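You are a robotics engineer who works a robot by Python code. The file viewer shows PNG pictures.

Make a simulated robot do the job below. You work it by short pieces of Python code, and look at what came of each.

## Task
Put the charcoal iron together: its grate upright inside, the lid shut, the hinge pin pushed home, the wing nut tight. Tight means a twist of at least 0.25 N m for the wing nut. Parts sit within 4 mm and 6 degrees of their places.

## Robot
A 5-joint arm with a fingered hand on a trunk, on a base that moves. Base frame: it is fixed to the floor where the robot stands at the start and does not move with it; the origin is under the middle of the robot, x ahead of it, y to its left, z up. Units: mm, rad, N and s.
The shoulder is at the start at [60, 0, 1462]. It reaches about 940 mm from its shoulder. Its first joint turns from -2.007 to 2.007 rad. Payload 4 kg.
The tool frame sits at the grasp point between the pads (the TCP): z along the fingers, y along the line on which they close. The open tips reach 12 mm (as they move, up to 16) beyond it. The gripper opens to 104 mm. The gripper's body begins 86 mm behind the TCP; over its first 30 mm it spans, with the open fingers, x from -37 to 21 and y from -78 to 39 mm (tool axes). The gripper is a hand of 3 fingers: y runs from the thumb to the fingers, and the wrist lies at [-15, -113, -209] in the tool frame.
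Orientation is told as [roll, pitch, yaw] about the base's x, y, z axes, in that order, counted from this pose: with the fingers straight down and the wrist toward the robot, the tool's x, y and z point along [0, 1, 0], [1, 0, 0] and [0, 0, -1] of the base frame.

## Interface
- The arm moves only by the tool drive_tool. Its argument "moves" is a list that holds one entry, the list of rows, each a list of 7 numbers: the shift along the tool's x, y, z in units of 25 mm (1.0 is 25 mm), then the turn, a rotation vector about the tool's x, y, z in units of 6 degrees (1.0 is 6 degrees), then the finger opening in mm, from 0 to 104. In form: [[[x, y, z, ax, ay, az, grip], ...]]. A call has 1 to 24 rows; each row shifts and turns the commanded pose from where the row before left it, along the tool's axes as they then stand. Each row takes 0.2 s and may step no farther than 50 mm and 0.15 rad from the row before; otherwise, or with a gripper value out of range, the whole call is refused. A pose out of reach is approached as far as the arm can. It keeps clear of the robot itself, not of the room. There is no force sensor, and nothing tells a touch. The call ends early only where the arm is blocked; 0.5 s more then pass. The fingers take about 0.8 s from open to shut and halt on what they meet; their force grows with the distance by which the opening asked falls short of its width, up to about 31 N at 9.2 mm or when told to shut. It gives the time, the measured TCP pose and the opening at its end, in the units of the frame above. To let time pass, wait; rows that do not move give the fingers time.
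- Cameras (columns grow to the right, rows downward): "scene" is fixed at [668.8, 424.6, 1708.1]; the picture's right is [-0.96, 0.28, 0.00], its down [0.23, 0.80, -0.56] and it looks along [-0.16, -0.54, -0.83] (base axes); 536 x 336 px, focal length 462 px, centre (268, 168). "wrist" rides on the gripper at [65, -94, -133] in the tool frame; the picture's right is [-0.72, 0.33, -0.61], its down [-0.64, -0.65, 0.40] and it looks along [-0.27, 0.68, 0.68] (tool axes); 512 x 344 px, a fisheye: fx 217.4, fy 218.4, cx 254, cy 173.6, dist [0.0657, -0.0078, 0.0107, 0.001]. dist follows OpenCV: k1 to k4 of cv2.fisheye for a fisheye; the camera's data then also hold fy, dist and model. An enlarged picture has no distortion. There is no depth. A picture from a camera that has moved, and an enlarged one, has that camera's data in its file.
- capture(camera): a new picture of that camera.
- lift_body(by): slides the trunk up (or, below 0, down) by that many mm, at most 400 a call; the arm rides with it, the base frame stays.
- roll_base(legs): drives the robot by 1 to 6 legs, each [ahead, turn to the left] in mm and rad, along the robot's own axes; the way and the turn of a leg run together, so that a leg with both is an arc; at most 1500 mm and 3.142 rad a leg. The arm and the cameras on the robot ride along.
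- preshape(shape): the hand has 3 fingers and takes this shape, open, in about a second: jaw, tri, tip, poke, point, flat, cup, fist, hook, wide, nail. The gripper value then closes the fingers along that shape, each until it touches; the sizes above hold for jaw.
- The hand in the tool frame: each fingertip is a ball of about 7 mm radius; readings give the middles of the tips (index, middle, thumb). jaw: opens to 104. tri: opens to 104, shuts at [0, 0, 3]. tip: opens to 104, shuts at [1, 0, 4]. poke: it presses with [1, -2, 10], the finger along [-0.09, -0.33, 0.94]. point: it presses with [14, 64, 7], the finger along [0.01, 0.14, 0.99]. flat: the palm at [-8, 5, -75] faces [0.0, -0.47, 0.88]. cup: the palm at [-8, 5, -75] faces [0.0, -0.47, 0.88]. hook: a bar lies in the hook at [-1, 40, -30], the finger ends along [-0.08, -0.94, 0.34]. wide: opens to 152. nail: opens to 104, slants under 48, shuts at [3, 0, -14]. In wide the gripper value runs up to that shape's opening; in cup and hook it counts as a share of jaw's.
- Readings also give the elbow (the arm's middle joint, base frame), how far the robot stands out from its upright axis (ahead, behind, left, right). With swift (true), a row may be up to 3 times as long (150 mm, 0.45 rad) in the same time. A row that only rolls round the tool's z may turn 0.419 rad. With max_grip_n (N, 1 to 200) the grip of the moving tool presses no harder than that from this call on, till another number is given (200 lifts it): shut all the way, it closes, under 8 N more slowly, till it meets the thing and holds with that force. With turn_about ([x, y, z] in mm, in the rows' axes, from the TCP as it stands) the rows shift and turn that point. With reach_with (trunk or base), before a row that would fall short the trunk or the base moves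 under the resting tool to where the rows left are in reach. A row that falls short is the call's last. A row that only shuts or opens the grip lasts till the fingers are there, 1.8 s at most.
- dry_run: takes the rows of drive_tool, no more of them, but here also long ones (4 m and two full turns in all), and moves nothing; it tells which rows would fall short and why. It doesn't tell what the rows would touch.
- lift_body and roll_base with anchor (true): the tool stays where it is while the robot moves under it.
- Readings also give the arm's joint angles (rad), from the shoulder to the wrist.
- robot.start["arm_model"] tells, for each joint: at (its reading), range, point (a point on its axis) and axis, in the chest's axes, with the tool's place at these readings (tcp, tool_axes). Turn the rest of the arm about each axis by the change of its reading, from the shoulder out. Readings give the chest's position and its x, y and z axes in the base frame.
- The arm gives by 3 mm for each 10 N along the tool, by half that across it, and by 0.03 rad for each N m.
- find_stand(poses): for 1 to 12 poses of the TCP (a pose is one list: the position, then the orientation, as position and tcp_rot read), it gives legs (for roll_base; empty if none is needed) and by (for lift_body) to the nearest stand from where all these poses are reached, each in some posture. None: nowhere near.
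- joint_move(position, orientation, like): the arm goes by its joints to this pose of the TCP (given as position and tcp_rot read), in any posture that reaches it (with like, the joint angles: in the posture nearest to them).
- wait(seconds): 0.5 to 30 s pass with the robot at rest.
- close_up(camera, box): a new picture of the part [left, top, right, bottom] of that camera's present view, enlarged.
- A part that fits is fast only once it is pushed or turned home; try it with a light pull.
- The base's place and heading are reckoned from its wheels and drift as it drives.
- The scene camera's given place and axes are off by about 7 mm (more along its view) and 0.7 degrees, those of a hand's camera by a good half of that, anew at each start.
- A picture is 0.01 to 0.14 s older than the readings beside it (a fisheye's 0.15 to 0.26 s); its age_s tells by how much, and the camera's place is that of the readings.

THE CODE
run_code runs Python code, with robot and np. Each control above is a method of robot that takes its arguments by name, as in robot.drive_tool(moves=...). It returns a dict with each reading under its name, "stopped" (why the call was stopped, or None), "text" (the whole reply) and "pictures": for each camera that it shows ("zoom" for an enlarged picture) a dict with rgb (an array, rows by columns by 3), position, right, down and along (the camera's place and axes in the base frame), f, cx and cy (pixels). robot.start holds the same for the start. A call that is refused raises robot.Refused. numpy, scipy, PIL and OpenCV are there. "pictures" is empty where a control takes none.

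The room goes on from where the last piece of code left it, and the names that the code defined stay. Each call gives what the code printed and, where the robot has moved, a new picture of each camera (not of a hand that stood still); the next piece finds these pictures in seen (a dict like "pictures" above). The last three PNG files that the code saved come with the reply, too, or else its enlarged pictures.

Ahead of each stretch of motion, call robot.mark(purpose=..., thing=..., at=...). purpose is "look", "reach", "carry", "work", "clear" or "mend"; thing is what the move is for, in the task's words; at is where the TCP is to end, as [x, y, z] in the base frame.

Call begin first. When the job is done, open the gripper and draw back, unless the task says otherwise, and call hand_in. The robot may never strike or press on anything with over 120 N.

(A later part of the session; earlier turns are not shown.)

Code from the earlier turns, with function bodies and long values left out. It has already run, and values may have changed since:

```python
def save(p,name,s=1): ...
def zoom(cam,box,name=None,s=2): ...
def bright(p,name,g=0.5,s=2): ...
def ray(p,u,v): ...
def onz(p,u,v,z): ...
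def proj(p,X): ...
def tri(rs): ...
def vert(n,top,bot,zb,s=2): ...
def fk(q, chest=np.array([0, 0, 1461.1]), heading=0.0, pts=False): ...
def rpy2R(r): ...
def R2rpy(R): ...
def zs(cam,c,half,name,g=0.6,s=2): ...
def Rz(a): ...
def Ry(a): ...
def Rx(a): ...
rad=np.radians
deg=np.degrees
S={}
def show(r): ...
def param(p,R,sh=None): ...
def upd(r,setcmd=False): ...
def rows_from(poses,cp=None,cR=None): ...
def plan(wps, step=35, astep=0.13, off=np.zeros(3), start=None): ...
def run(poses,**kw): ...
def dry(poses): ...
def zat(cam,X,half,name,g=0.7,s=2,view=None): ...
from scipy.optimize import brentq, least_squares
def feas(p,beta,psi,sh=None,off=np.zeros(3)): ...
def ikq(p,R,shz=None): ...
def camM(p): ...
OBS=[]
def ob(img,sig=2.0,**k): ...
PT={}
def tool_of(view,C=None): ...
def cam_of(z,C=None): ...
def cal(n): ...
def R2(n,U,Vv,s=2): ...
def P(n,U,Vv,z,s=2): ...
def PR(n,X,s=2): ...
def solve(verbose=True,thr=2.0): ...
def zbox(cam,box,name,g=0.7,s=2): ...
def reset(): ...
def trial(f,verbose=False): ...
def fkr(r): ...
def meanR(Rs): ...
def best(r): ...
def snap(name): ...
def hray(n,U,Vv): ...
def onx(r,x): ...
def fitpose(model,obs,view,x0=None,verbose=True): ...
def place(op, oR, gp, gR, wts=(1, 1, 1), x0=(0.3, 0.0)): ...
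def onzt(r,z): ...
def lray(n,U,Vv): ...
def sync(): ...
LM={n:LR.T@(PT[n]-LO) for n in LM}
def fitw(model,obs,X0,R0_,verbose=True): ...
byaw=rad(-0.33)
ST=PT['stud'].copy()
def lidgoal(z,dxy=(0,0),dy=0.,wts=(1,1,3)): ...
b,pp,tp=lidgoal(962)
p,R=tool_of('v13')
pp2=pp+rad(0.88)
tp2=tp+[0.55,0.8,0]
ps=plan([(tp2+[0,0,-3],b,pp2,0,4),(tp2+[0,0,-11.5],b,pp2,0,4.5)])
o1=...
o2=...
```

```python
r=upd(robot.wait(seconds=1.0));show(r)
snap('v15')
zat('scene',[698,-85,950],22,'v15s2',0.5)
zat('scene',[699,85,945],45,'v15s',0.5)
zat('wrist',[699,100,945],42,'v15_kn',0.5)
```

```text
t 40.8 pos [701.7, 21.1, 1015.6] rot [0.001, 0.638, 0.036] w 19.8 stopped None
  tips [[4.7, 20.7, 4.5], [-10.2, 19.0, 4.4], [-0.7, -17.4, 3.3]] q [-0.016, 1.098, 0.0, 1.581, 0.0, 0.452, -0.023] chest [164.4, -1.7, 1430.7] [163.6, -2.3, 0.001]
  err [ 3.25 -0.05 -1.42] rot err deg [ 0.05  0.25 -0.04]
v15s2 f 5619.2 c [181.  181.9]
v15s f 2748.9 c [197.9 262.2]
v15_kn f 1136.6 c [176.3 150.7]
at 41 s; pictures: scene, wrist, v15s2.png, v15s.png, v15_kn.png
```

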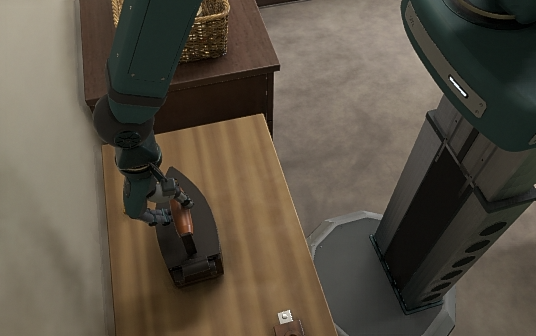

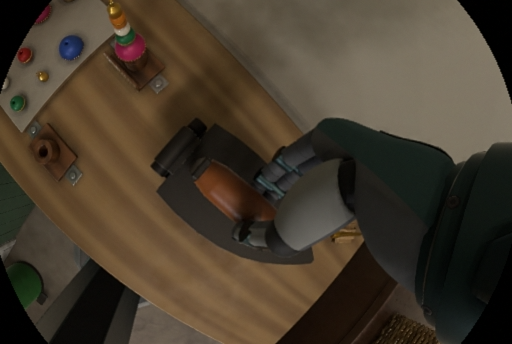

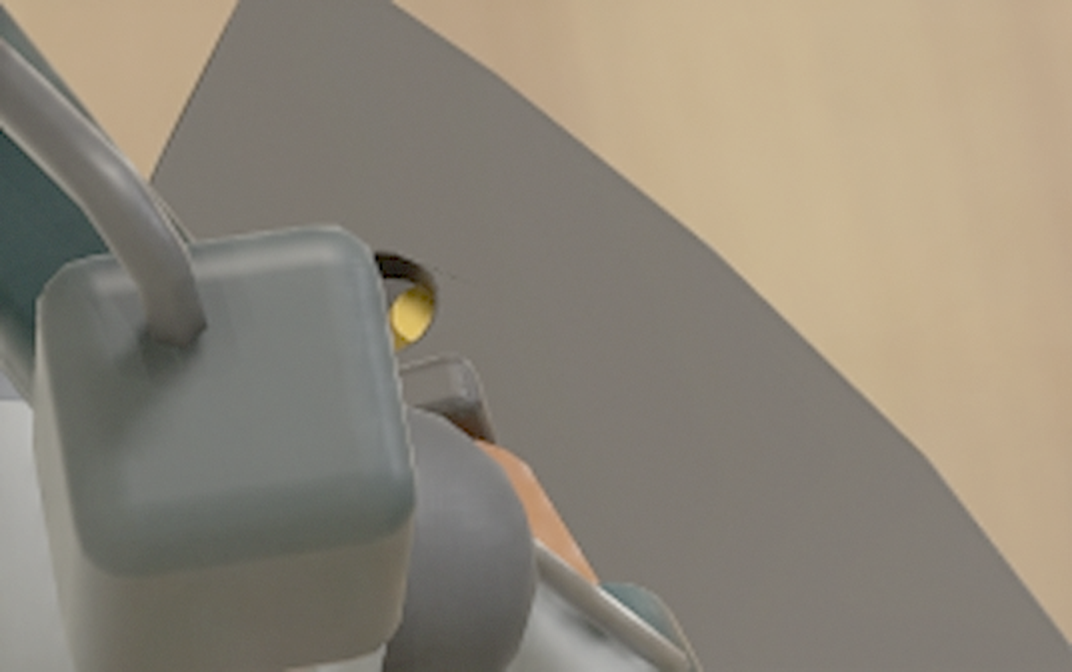

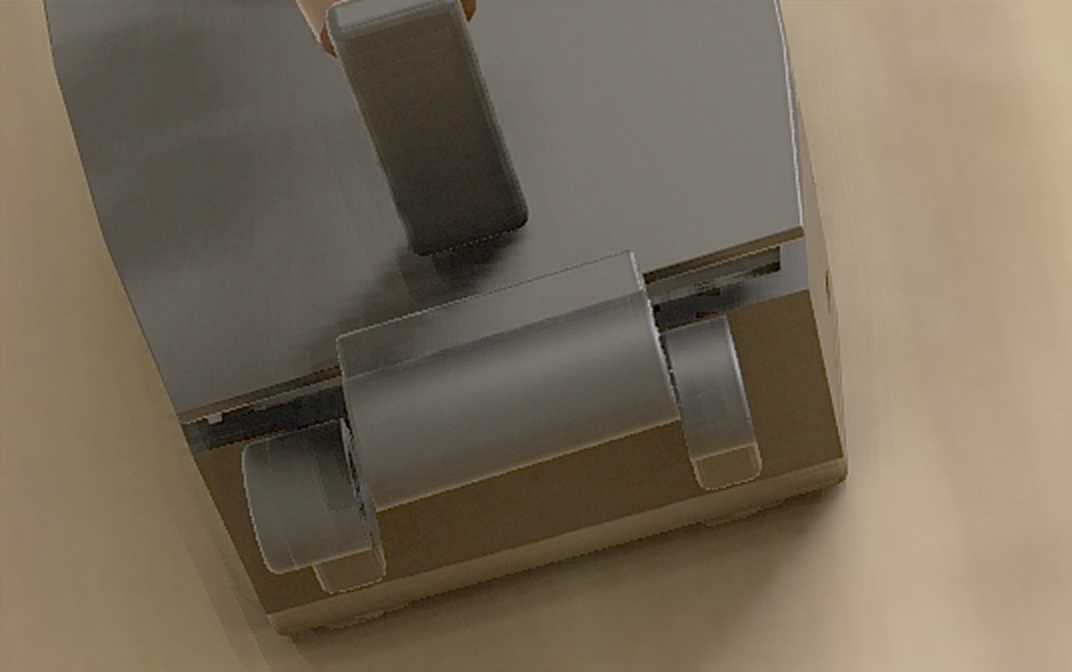

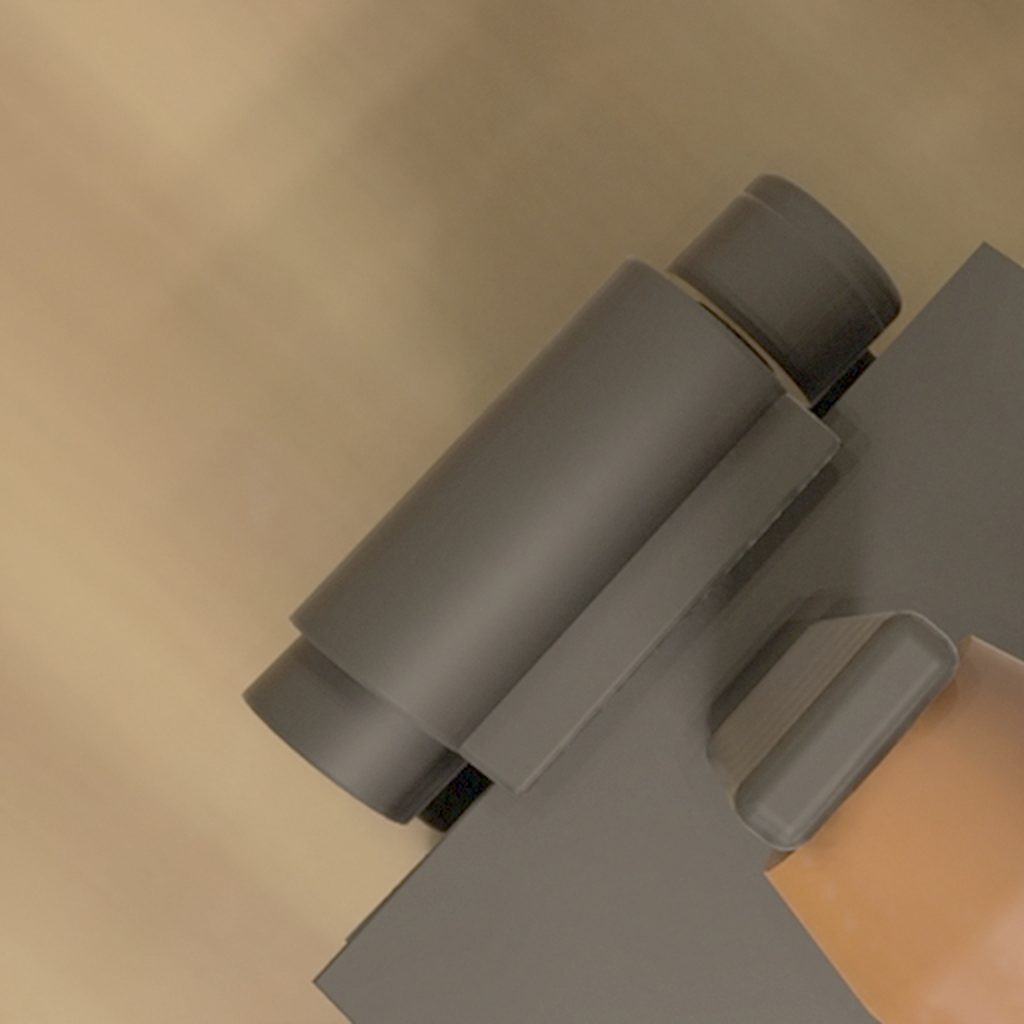

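```python
o1=[('v15_kn',n,*q) for n,q in dict(lrL=(983,241),lrR=(313,982),postR=(846,731),webR=(520,793),webL=(841,440)).items()]
o2=[('v15s',n,*q) for n,q in dict(lrL=(177,414),lrR=(803,226),webL=(337,337),webR=(633,252)).items()]+[('v15s2','hole',378,302)]
for oo in(o1,o2,o1+o2):
    lo,lR=fitw(LM,oo,ST+[0,0,5],Rz(byaw));print('  hole-stud',(lo-PT['stud']).round(2),'rear mid diff',(lo+lR@[0,174.75,0]-(PT['rearL']+PT['rearR'])/2).round(2))
pp3=pp2-rad(1.6);tp3=tp2+[-1.4,0,-11.5]
ps=plan([(tp3,b,pp3,0,0.8)])
r=run(ps);r=upd(robot.wait(seconds=1.0))
snap('v16')
zat('scene',[698,-85,950],22,'v16s2',0.5)
zat('scene',[699,85,945],45,'v16s',0.5)
```

```text
origin [704.26 -84.85 948.97] rot deg [0.21 0.35 1.62] res [[3.0, -1.0], [1.0, -1.0], [0.0, -0.0], [-1.0, 1.0], [-7.0, 1.0]]
  hole-stud [5.9  0.48 3.17] rear mid diff [-0.11  0.43 20.15]
origin [702.92 -84.88 950.14] rot deg [-0.06  1.34  1.35] res [[-1.0, -1.0], [-0.0, -1.0], [2.0, 3.0], [-0.0, 0.0], [0.0, 0.0]]
  hole-stud [4.56 0.45 4.35] rear mid diff [-0.63  0.43 20.56]
origin [703.04 -85.03 949.86] rot deg [0.04 0.5  1.26] res [[6.0, 3.0], [-2.0, 0.0], [-0.0, -0.0], [-2.0, 2.0], [-6.0, 3.0], [-5.0, -4.0], [-3.0, 2.0], [-1.0, 2.0], [-2.0, 1.0], [-1.0, 1.0]]
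  hole-stud [4.68 0.29 4.06] rear mid diff [-0.21  0.28 20.54]
t 41.7 pos [698.6, 21.7, 1014.7] rot [0.001, 0.638, 0.013] w 20.5 stopped None
  tips [[4.7, 20.7, 4.5], [-10.0, 20.0, 4.2], [-0.7, -17.4, 3.3]] q [-0.014, 1.094, 0.0, 1.593, 0.0, 0.443, 0.002] chest [164.3, -1.8, 1430.7] [163.6, -2.3, 0.001]
  err [ 1.55  0.55 -2.32] rot err deg [0.04 0.25 0.24]
v16s2 f 5619.2 c [181.  181.9]
v16s f 2748.9 c [197.9 262.2]
at 43 s; pictures: scene, wrist, v16s2.png, v16s.png
```

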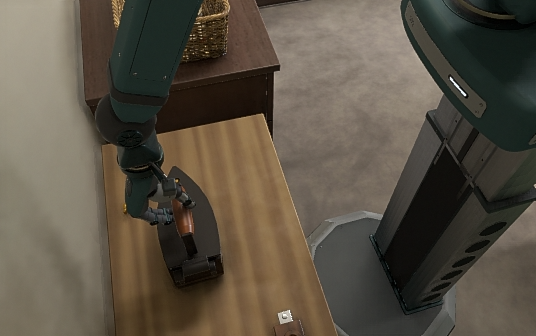

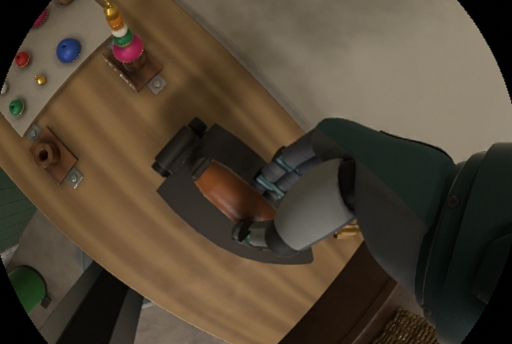

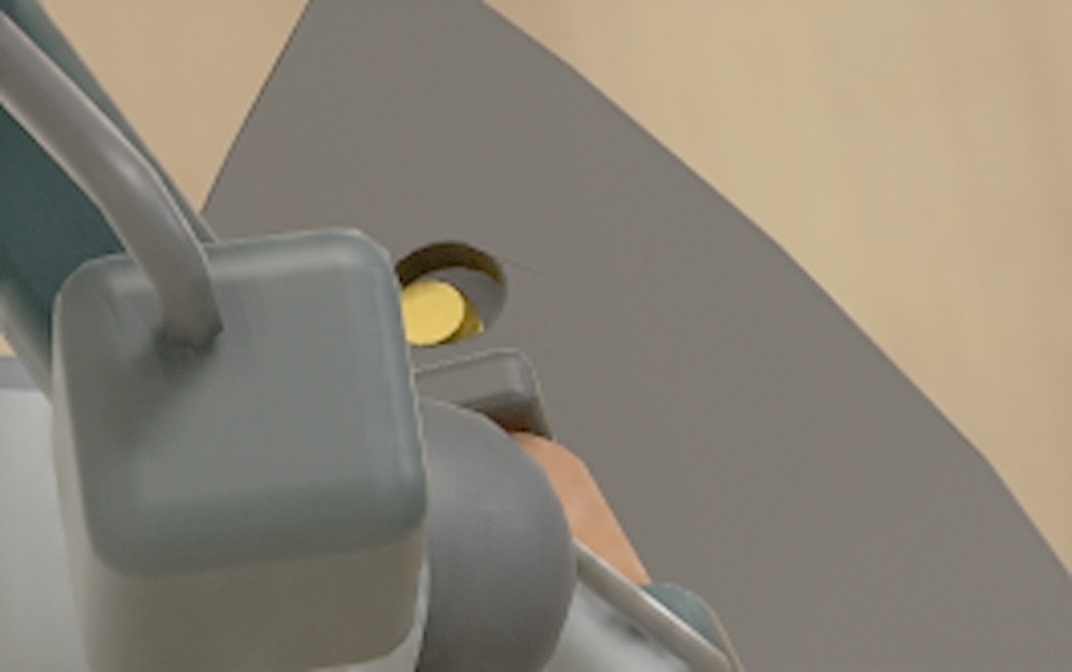

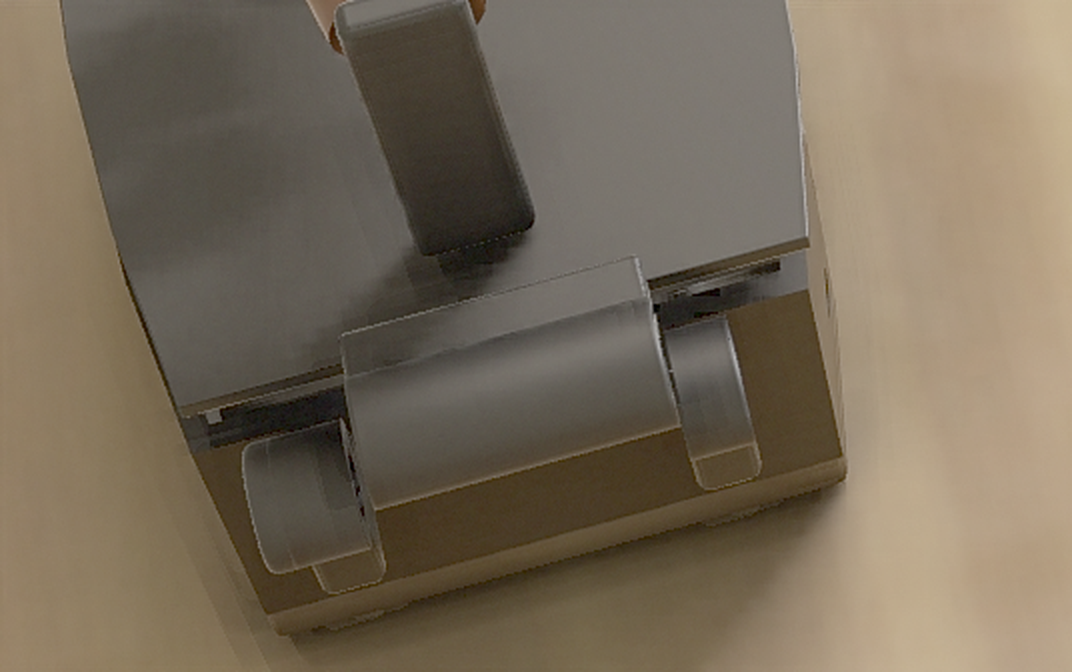

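```python
tp4=tp3+[0.6,0,-4]
ps=plan([(tp3+[0.6,0,-1],b,pp3,0,1.5),(tp4,b,pp3,0,1.6)])
r=run(ps);r=upd(robot.wait(seconds=0.6))
snap('v17')
zat('scene',[698,-85,950],22,'v17s2',0.5)
zat('scene',[699,85,945],45,'v17s',0.5)
```

```text
t 43.9 pos [700.6, 21.3, 1010.3] rot [0.0, 0.638, 0.013] w 20.5 stopped None
  tips [[4.7, 20.7, 4.5], [-10.4, 19.1, 3.4], [-1.1, -19.4, 3.1]] q [-0.012, 1.108, 0.0, 1.58, 0.0, 0.445, 0.0] chest [164.4, -1.6, 1430.7] [163.6, -2.3, 0.001]
  err [ 2.95  0.15 -2.72] rot err deg [-0.01  0.25  0.28]
v17s2 f 5619.2 c [181.  181.9]
v17s f 2748.9 c [197.9 262.2]
at 44 s; pictures: scene, wrist, v17s2.png, v17s.png
```

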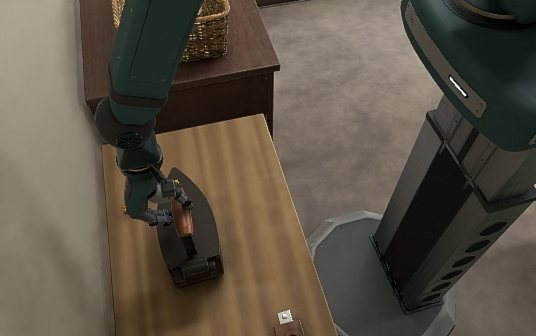

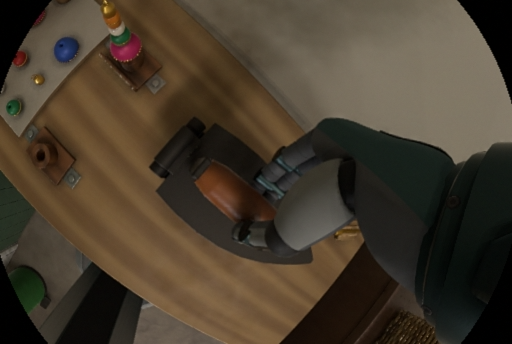

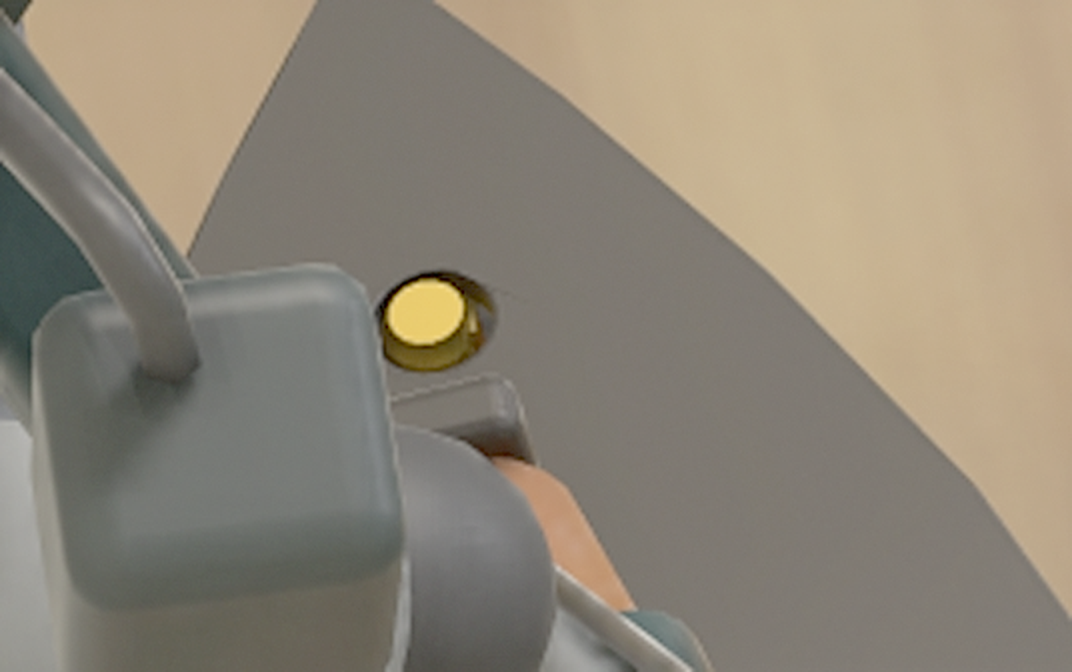

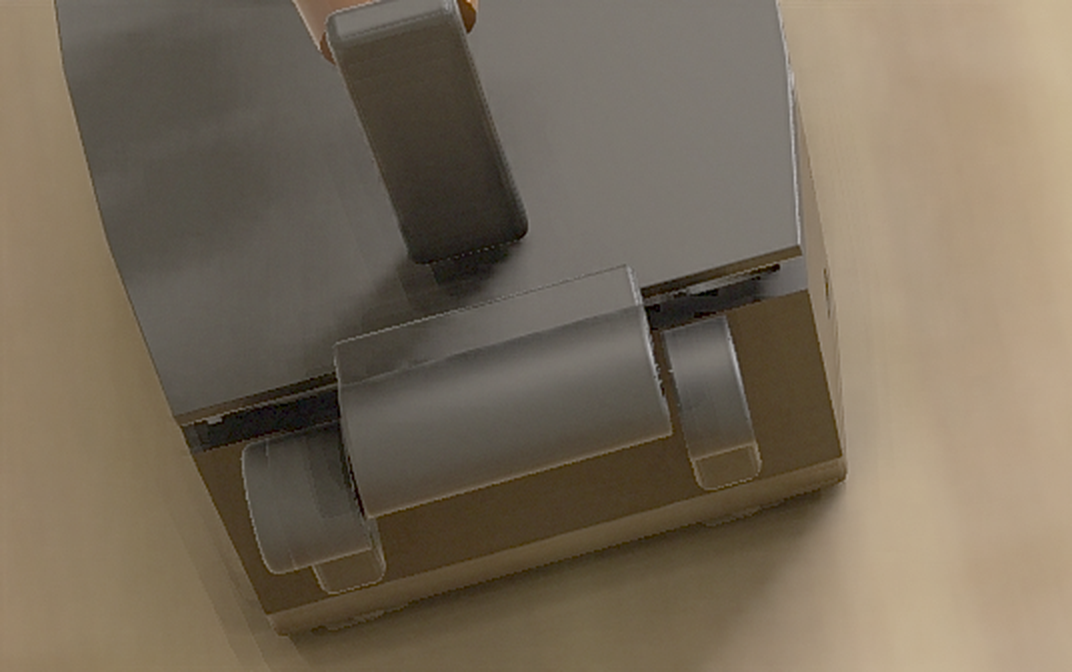

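```python
tp5=tp4+[0,0,-14]
ps=plan([(tp5,b,pp3,0,2.8)])
r=run(ps);r=upd(robot.wait(seconds=0.5));show(r)
snap('v18')
zat('scene',[698,-85,945],30,'v18s2',0.5)
zat('scene',[699,85,935],45,'v18s',0.5)
zat('wrist',[699,100,935],42,'v18_kn',0.5)
```

```text
t 45.7 pos [700.8, 21.1, 999.6] rot [0.0, 0.638, 0.015] w 19.4 stopped None
  tips [[3.8, 18.2, 4.2], [-12.7, 19.3, 3.0], [-1.1, -19.4, 3.1]] q [-0.014, 1.14, 0.0, 1.559, 0.0, 0.433, -0.002] chest [163.9, -1.8, 1430.8] [163.6, -2.3, 0.001]
  err [ 3.15 -0.05  0.58] rot err deg [-0.01  0.25  0.39]
t 46.2 pos [700.8, 21.2, 999.5] rot [0.0, 0.638, 0.013] w 19.8 stopped None
  tips [[3.8, 18.2, 4.2], [-12.1, 18.9, 4.6], [-1.1, -19.4, 3.1]] q [-0.014, 1.14, 0.0, 1.56, 0.0, 0.433, 0.0] chest [164.1, -1.7, 1430.7] [163.6, -2.3, 0.001]
  err [3.15 0.05 0.48] rot err deg [-0.01  0.25  0.28]
v18s2 f 4123.4 c [181.4 183.3]
v18s f 2748.9 c [198.6 264.4]
v18_kn f 1129.7 c [173.8 152.9]
at 46 s; pictures: scene, wrist, v18s2.png, v18s.png, v18_kn.png
```

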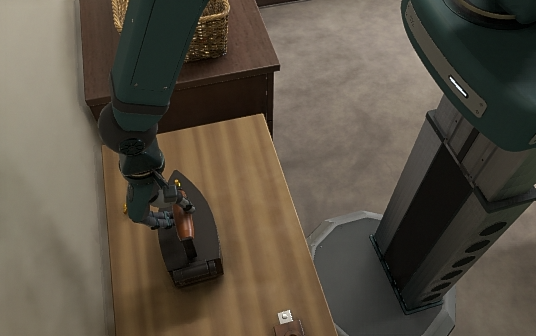

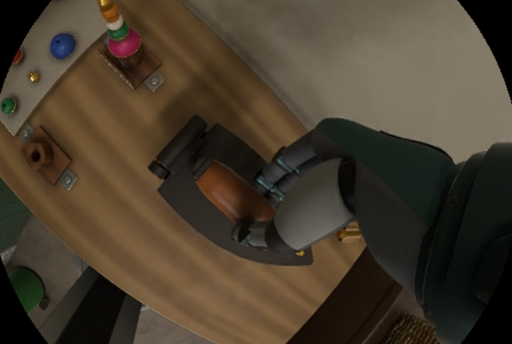

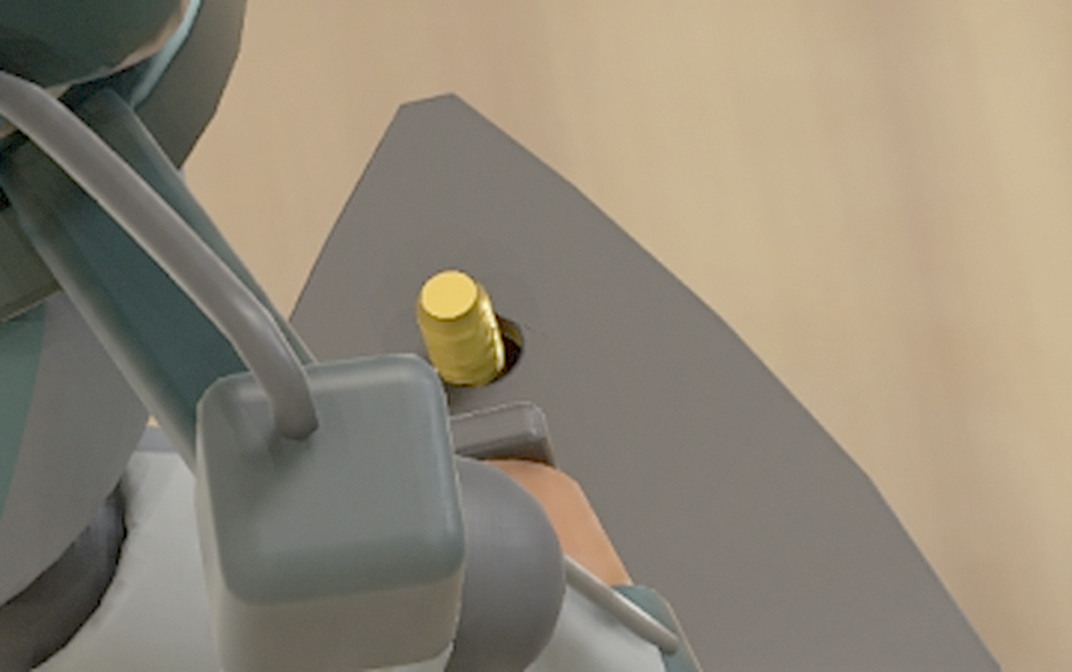

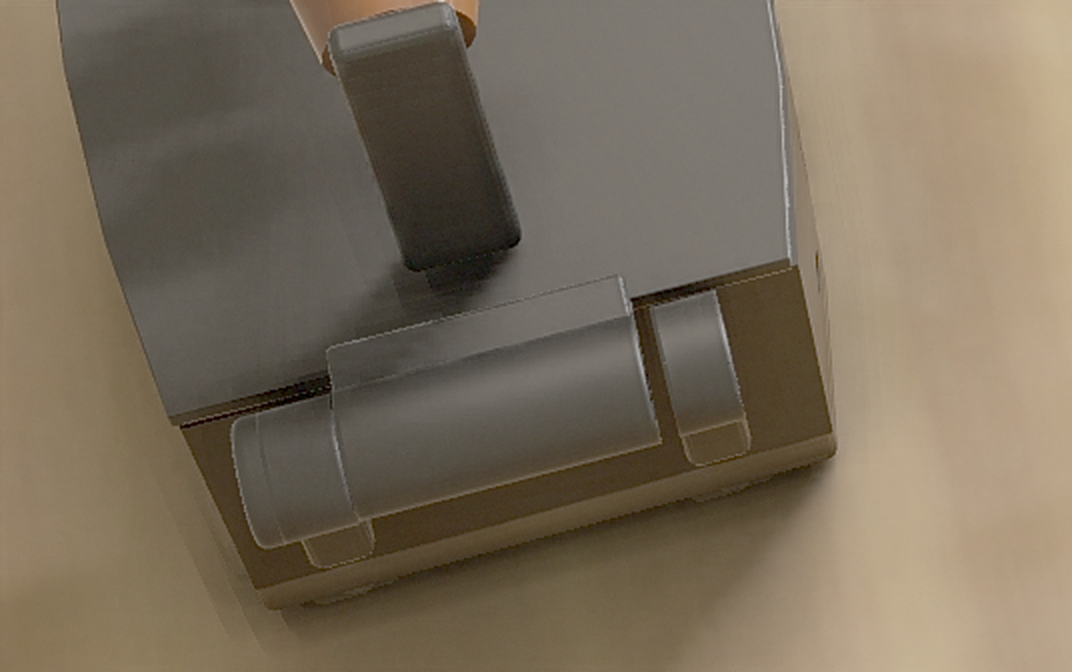

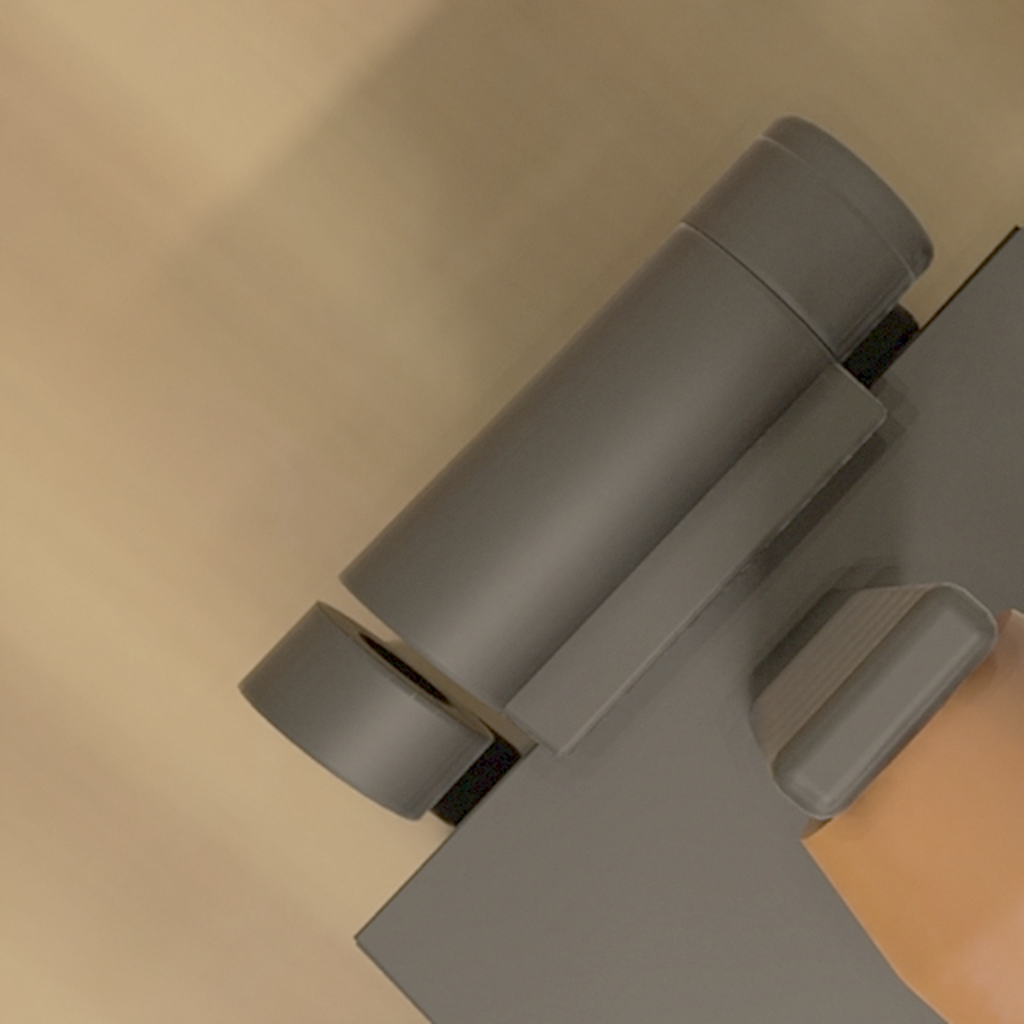

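```python
o1=[('v18_kn',n,*q) for n,q in dict(lrL=(1020,229),lrR=(355,938),postR=(886,699),webR=(563,754),webL=(887,416)).items()]
o2=[('v18s',n,*q) for n,q in dict(lrL=(168,417),lrR=(790,259),webL=(327,347),webR=(622,276)).items()]+[('v18s2','hole',478,349),('v18s2','lidtip',428,99)]
lo,lR=fitw(LM,o1+o2,ST+[0,0,-10],Rz(byaw));print('  hole-stud',(lo-PT['stud']).round(2),'rear mid diff',(lo+lR@[0,174.75,0]-(PT['rearL']+PT['rearR'])/2).round(2))
for o in OBS:
    if o[1]=='stud': print(o,PR(o[0],PT['stud']))
print('stud now',P('v18s2',449,295,945.8),P('v17s2',426,312,945.8),P('stud',512,261,945.8))
ob('z_pin',3,pinend=(392,410));ob('v7_grate',2,pinend=(936,693));ob('v8_grate',2,pinend=(974,670));ob('v1_pin',3,pinend=(338,738))
solve(['pin','cr','nut'],thr=2.5)
d=PT['pintip']-PT['pinend'];print(np.linalg.norm(d),deg(np.arctan2(d[1],d[0])))
for q in[(427,168),(580,195),(467,213),(533,218),(410,715),(478,722)]: print(P('v2_pin',*q,865))
```

```text
origin [698.2  -85.86 933.45] rot deg [-0.24  0.07 -0.98] res [[18.0, -10.0], [2.0, 1.0], [0.0, -0.0], [0.0, 3.0], [-4.0, -2.0], [-1.0, -2.0], [0.0, -0.0], [4.0, 4.0], [1.0, 2.0], [0.0, 1.0], [0.0, -1.0]]
  hole-stud [ -0.16  -0.53 -12.35] rear mid diff [ 1.76 -0.53  3.26]
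('stud', 'stud', 512, 261, 3) [[515.496 263.117]]
('v1_nose', 'stud', 400, 295, 2.0) [[400.654 296.023]]
('v7_grate', 'stud', 877, 719, 2) [[877.87  718.607]]
('v8_grate', 'stud', 944, 693, 2) [[945.722 691.155]]
stud now [699.533 -85.559 945.8  ] [699.585 -85.803 945.8  ] [698.601 -85.607 945.8  ]
rms 0.53 scene [-2.   7.9  1.3 -0.   2.2 -6. ] [1.2 1.1 1.5 1.6 1.3 1.2] wrist [ 1.2 -3.4  2.1 -4.  -2.5 10.4] [0.4 0.4 0.6 1.6 1.6 1.5]
  v0 [-0.1  0.3 -0.2 -0.4 -0.1 -0.1]
  v1 [ 0.4 -0.1 -0.  -2.6 -1.  -8. ]
  v10 [ 0.2 -0.1  0.   0.  -0.   0.8]
  v11 [-0.1 -0.2  0.3  0.6 -0.5  0.1]
  v12 [ 0.1 -0.1 -0.1  0.1  0.2 -0.3]
  v13 [-0.5  0.1 -0.1 -0.   0.6  0.4]
  v2 [-0.2 -0.3 -0.2  1.2  1.3  1.7]
  v4 [-0.1 -0.1 -0.1 -0.6  0.2  0.3]
  v5 [ 0.2 -0.3  0.2  0.4  0.1 -0.3]
  v6 [-0.2 -0.   0.1  0.1 -0.2  0.2]
  v7 [-0.4  0.2  0.   0.2  0.1 -0.2]
  v8 [ 0.6  0.6  0.2 -0.1  0.2 -0.3]
  v9 [ 0.1  0.1 -0.  -0.1  0.2  0. ]
  big z_hinge rinL [-5.   0.6]
  big z_hinge rinR [ 0.1 -5.8]
  big v8_grate rinR [-5.6 -4.8]
crA [ 785.6 -251.9  861.3] [0.7 0.6 1.2]
crB [ 818.7 -230.6  860.9] [0.8 0.6 1.2]
crD [ 794.3 -193.5  860.8] [0.7 0.5 1.1]
nut [ 812.9 -110.9  861.8] [0.5 0.5 1. ]
pinend [ 768.6 -191.4  865.7] [0.6 0.7 1.1]
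pintip [ 812.6 -258.2  865.4] [0.8 0.6 1.2]
80.0450363669933 -56.628005955675434
[ 767.302 -205.634  865.   ]
[ 785.817 -198.131  865.   ]
[ 774.808 -206.98   865.   ]
[ 782.335 -203.193  865.   ]
[ 805.191 -254.353  865.   ]
[ 813.422 -251.019  865.   ]
at 46 s; pictures: none, as the robot has not moved
```

```python
robot.mark(purpose='clear',thing='lid',at=[705,-10,1050])
ps=[(S['cp'].copy(),S['cR'].copy(),60)];S['g']=60
ps+=plan([(tp5+[-1,-4,30],b,pp3,66,15),(tp5+[4,-30,58],rad(4),pp3+rad(4),72,22)])
r=run(ps)
robot.mark(purpose='reach',thing='hinge pin',at=[773,-198,866])
ps=plan([([735,-110,1040],rad(16),rad(18),95,35)])
r=run(ps)
r=upd(robot.preshape(shape='tip'));S['g']=104;show(r)
snap('v19')
zat('scene',S['p']+S['R']@np.array([0,0,-40.]),50,'v19s',0.6)
zat('wrist',S['p'],90,'v19_w',0.6)
zat('wrist',[699,0,960],80,'v19_lid',0.5)
```

```text
t 48.7 pos [702.8, -9.4, 1055.2] rot [-0.01, 0.58, 0.076] w 70.7 stopped None
  tips [[6.2, 43.3, 3.6], [-11.3, 43.1, 4.0], [0.6, -43.7, 2.6]] q [0.04, 0.979, 0.0, 1.677, 0.0, 0.419, -0.122] chest [164.3, -1.4, 1431.3] [163.6, -2.3, 0.001]
  err [ 1.15 -0.55 -1.82] rot err deg [-0.03  0.25  0.22]
t 50.0 pos [737.4, -110.3, 1040.1] rot [-0.151, 0.398, 0.245] w 94.0 stopped None
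  tips [[6.0, 53.6, 4.8], [-10.6, 53.7, 4.1], [0.2, -55.0, 3.2]] q [0.201, 1.014, 0.0, 1.674, 0.0, 0.173, -0.52] chest [164.2, -1.4, 1431.3] [163.6, -2.3, 0.001]
  err [ 2.4 -0.3  0.1] rot err deg [-0.17  0.04  0.36]
t 50.9 pos [737.4, -111.2, 1040.1] rot [-0.151, 0.398, 0.243] w 98.3 stopped None
  tips [[-0.1, 57.9, 2.4], [-9.3, -2.3, -41.8], [0.2, -58.9, 2.4]] q [0.202, 1.014, 0.0, 1.676, 0.0, 0.171, -0.522] chest [164.3, -1.4, 1431.3] [163.6, -2.3, 0.001]
  err [ 2.4 -1.2  0.1] rot err deg [-0.17  0.04  0.25]
v19s f 2473.5 c [137.4 141.7]
v19_w f 529.6 c [250.6 213.4]
v19_lid f 426.3 c [127.5 132.4]
at 51 s; pictures: scene, wrist, v19s.png, v19_w.png, v19_lid.png
```

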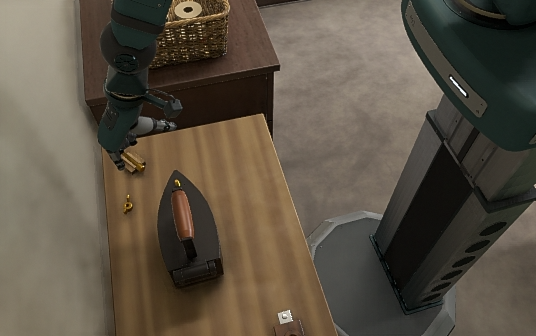

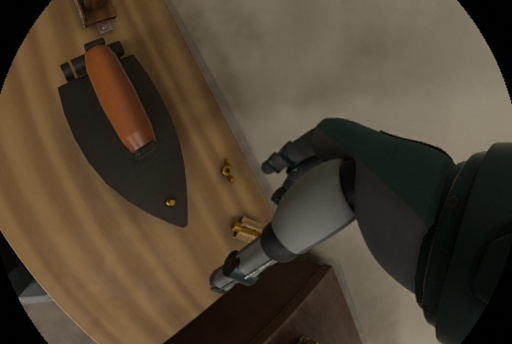

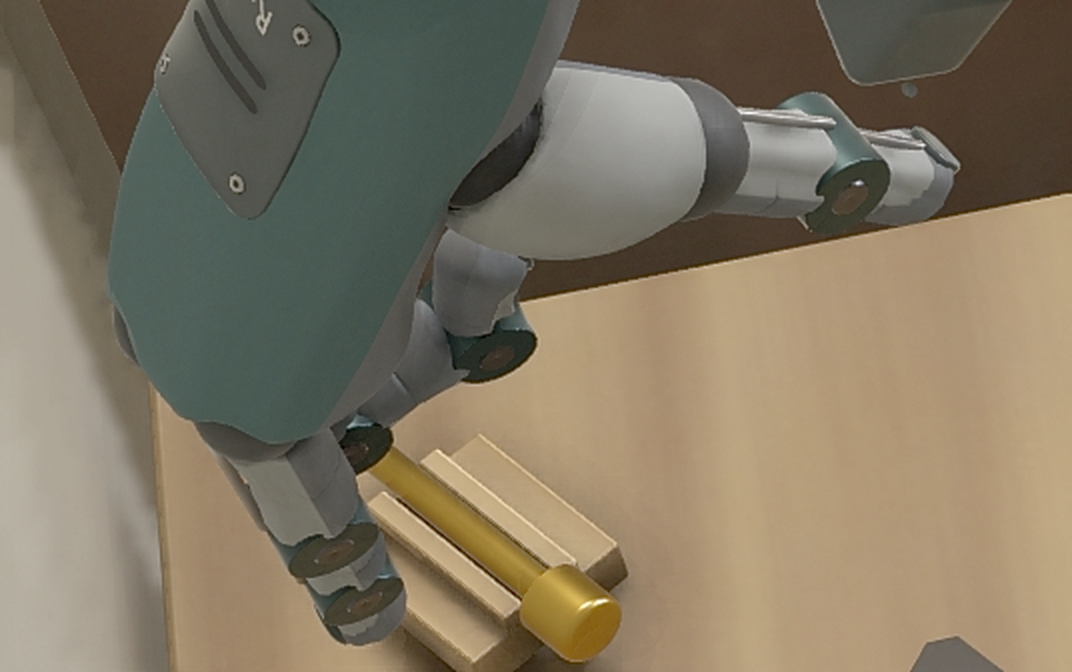

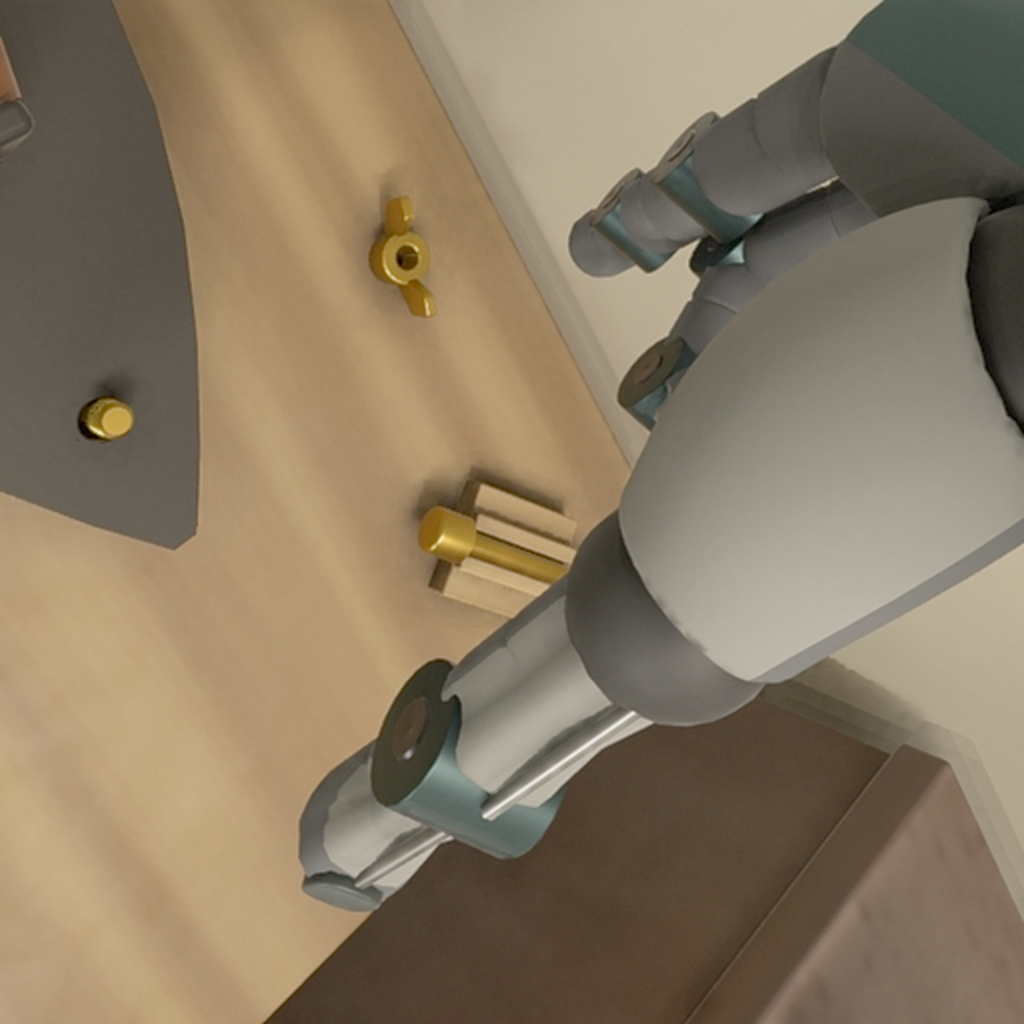

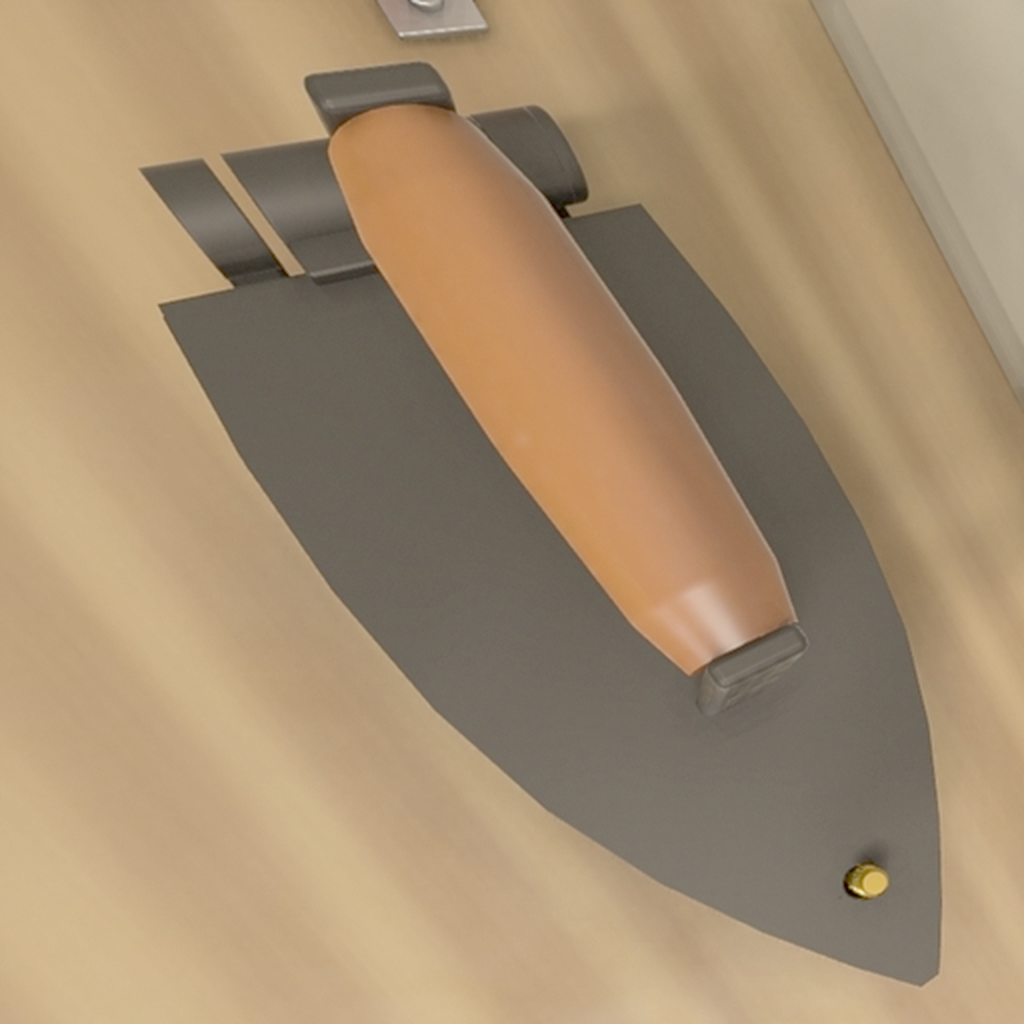

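```python
zat('wrist',[790,-222,865],30,'v19_pin',0.7)
zat('wrist',[813,-111,865],22,'v19_nut',0.7)
pd=(PT['pintip']-PT['pinend']);pd[2]=0;pd/=np.linalg.norm(pd)
HC=PT['pinend']+7.5*pd;PIN=np.array([0.5,0,3.0])
def pinpose(c,d,beta,ps0):
    f=lambda ps_:feas(c,beta,ps_,off=PIN)[:,1]@d
    ps_=brentq(f,ps0-1,ps0+1);R=feas(c,beta,ps_,off=PIN);return ps_,R,c-R@PIN
def handpts(w):
    return dict(itip=((0.5,w/2+7,3.5),7.3),idip=((4,w/2+12,-12),9),ipip=((7,w/2+20,-36),10),imcp=((10,25,-80),13),mdip=((-10,12,-26),10),mpip=((-11,36,-40),10),ttip=((0,-w/2-7.5,3),8),tip_=((0,-w/2-16,-19),11),tmcp=((0,-w/2-25,-50),14),tb=((0,-45,-85),23),cam=((65,-94,-133),25),wr=((-15,-71,-153),42),wr2=((-15,-113,-209),48))
for be in(25,30,35,40):
    ps_,R,tp_=pinpose(HC,pd,rad(be),rad(30));print(be,'psi',deg(ps_).round(1),'incl',deg(np.arcsin(-R[2,1])).round(1),'d in tool',(R.T@pd).round(2),ikq(tp_,R))
    print('   ',{k:(tp_+R@np.array(v[0])-[0,0,v[1]]).round(0).tolist() for k,v in handpts(28).items()})
```

```text
v19_pin f 1731.5 c [249.9 232.4]
v19_nut f 1910.0 c [228.1 171.1]
25 psi 45.6 incl 23.0 d in tool [-0.91  0.    0.41] (array([ 0.301,  1.528,  1.227, -0.05 , -1.097]), np.float64(610.5715640521438))
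    {'itip': [789.0, -187.0, 850.0], 'idip': [792.0, -174.0, 858.0], 'ipip': [798.0, -155.0, 873.0], 'imcp': [792.0, -134.0, 909.0], 'mdip': [791.0, -183.0, 879.0], 'mpip': [811.0, -164.0, 882.0], 'ttip': [756.0, -209.0, 866.0], 'tip_': [752.0, -201.0, 885.0], 'tmcp': [747.0, -189.0, 912.0], 'tb': [745.0, -173.0, 934.0], 'cam': [669.0, -129.0, 967.0], 'wr': [739.0, -160.0, 988.0], 'wr2': [711.0, -151.0, 1046.0]}
30 psi 47.6 incl 20.5 d in tool [-0.88  0.    0.48] (array([ 0.3  ,  1.52 ,  1.299, -0.201, -1.13 ]), np.float64(598.0205403307705))
    {'itip': [789.0, -187.0, 851.0], 'idip': [791.0, -173.0, 858.0], 'ipip': [795.0, -154.0, 873.0], 'imcp': [786.0, -131.0, 908.0], 'mdip': [788.0, -182.0, 880.0], 'mpip': [808.0, -162.0, 884.0], 'ttip': [756.0, -209.0, 865.0], 'tip_': [749.0, -201.0, 884.0], 'tmcp': [742.0, -188.0, 909.0], 'tb': [737.0, -171.0, 931.0], 'cam': [658.0, -127.0, 956.0], 'wr': [725.0, -155.0, 984.0], 'wr2': [692.0, -145.0, 1038.0]}
35 psi 49.4 incl 18.0 d in tool [-0.83  0.    0.55] (array([ 0.298,  1.524,  1.354, -0.348, -1.16 ]), np.float64(587.7395726534223))
    {'itip': [789.0, -187.0, 852.0], 'idip': [790.0, -173.0, 859.0], 'ipip': [792.0, -152.0, 873.0], 'imcp': [779.0, -129.0, 906.0], 'mdip': [786.0, -180.0, 881.0], 'mpip': [804.0, -160.0, 885.0], 'ttip': [756.0, -209.0, 865.0], 'tip_': [747.0, -200.0, 882.0], 'tmcp': [737.0, -186.0, 906.0], 'tb': [729.0, -168.0, 927.0], 'cam': [647.0, -126.0, 944.0], 'wr': [712.0, -150.0, 977.0], 'wr2': [673.0, -138.0, 1029.0]}
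40 psi 51.1 incl 15.6 d in tool [-0.79 -0.    0.62] (array([ 0.297,  1.538,  1.395, -0.49 , -1.188]), np.float64(579.9222736772726))
    {'itip': [790.0, -187.0, 852.0], 'idip': [789.0, -172.0, 859.0], 'ipip': [790.0, -151.0, 872.0], 'imcp': [774.0, -127.0, 903.0], 'mdip': [784.0, -179.0, 881.0], 'mpip': [801.0, -158.0, 885.0], 'ttip': [756.0, -209.0, 864.0], 'tip_': [745.0, -200.0, 880.0], 'tmcp': [733.0, -185.0, 903.0], 'tb': [722.0, -166.0, 922.0], 'cam': [638.0, -125.0, 930.0], 'wr': [699.0, -145.0, 970.0], 'wr2': [656.0, -132.0, 1018.0]}
at 51 s; pictures: v19_pin.png, v19_nut.png
```

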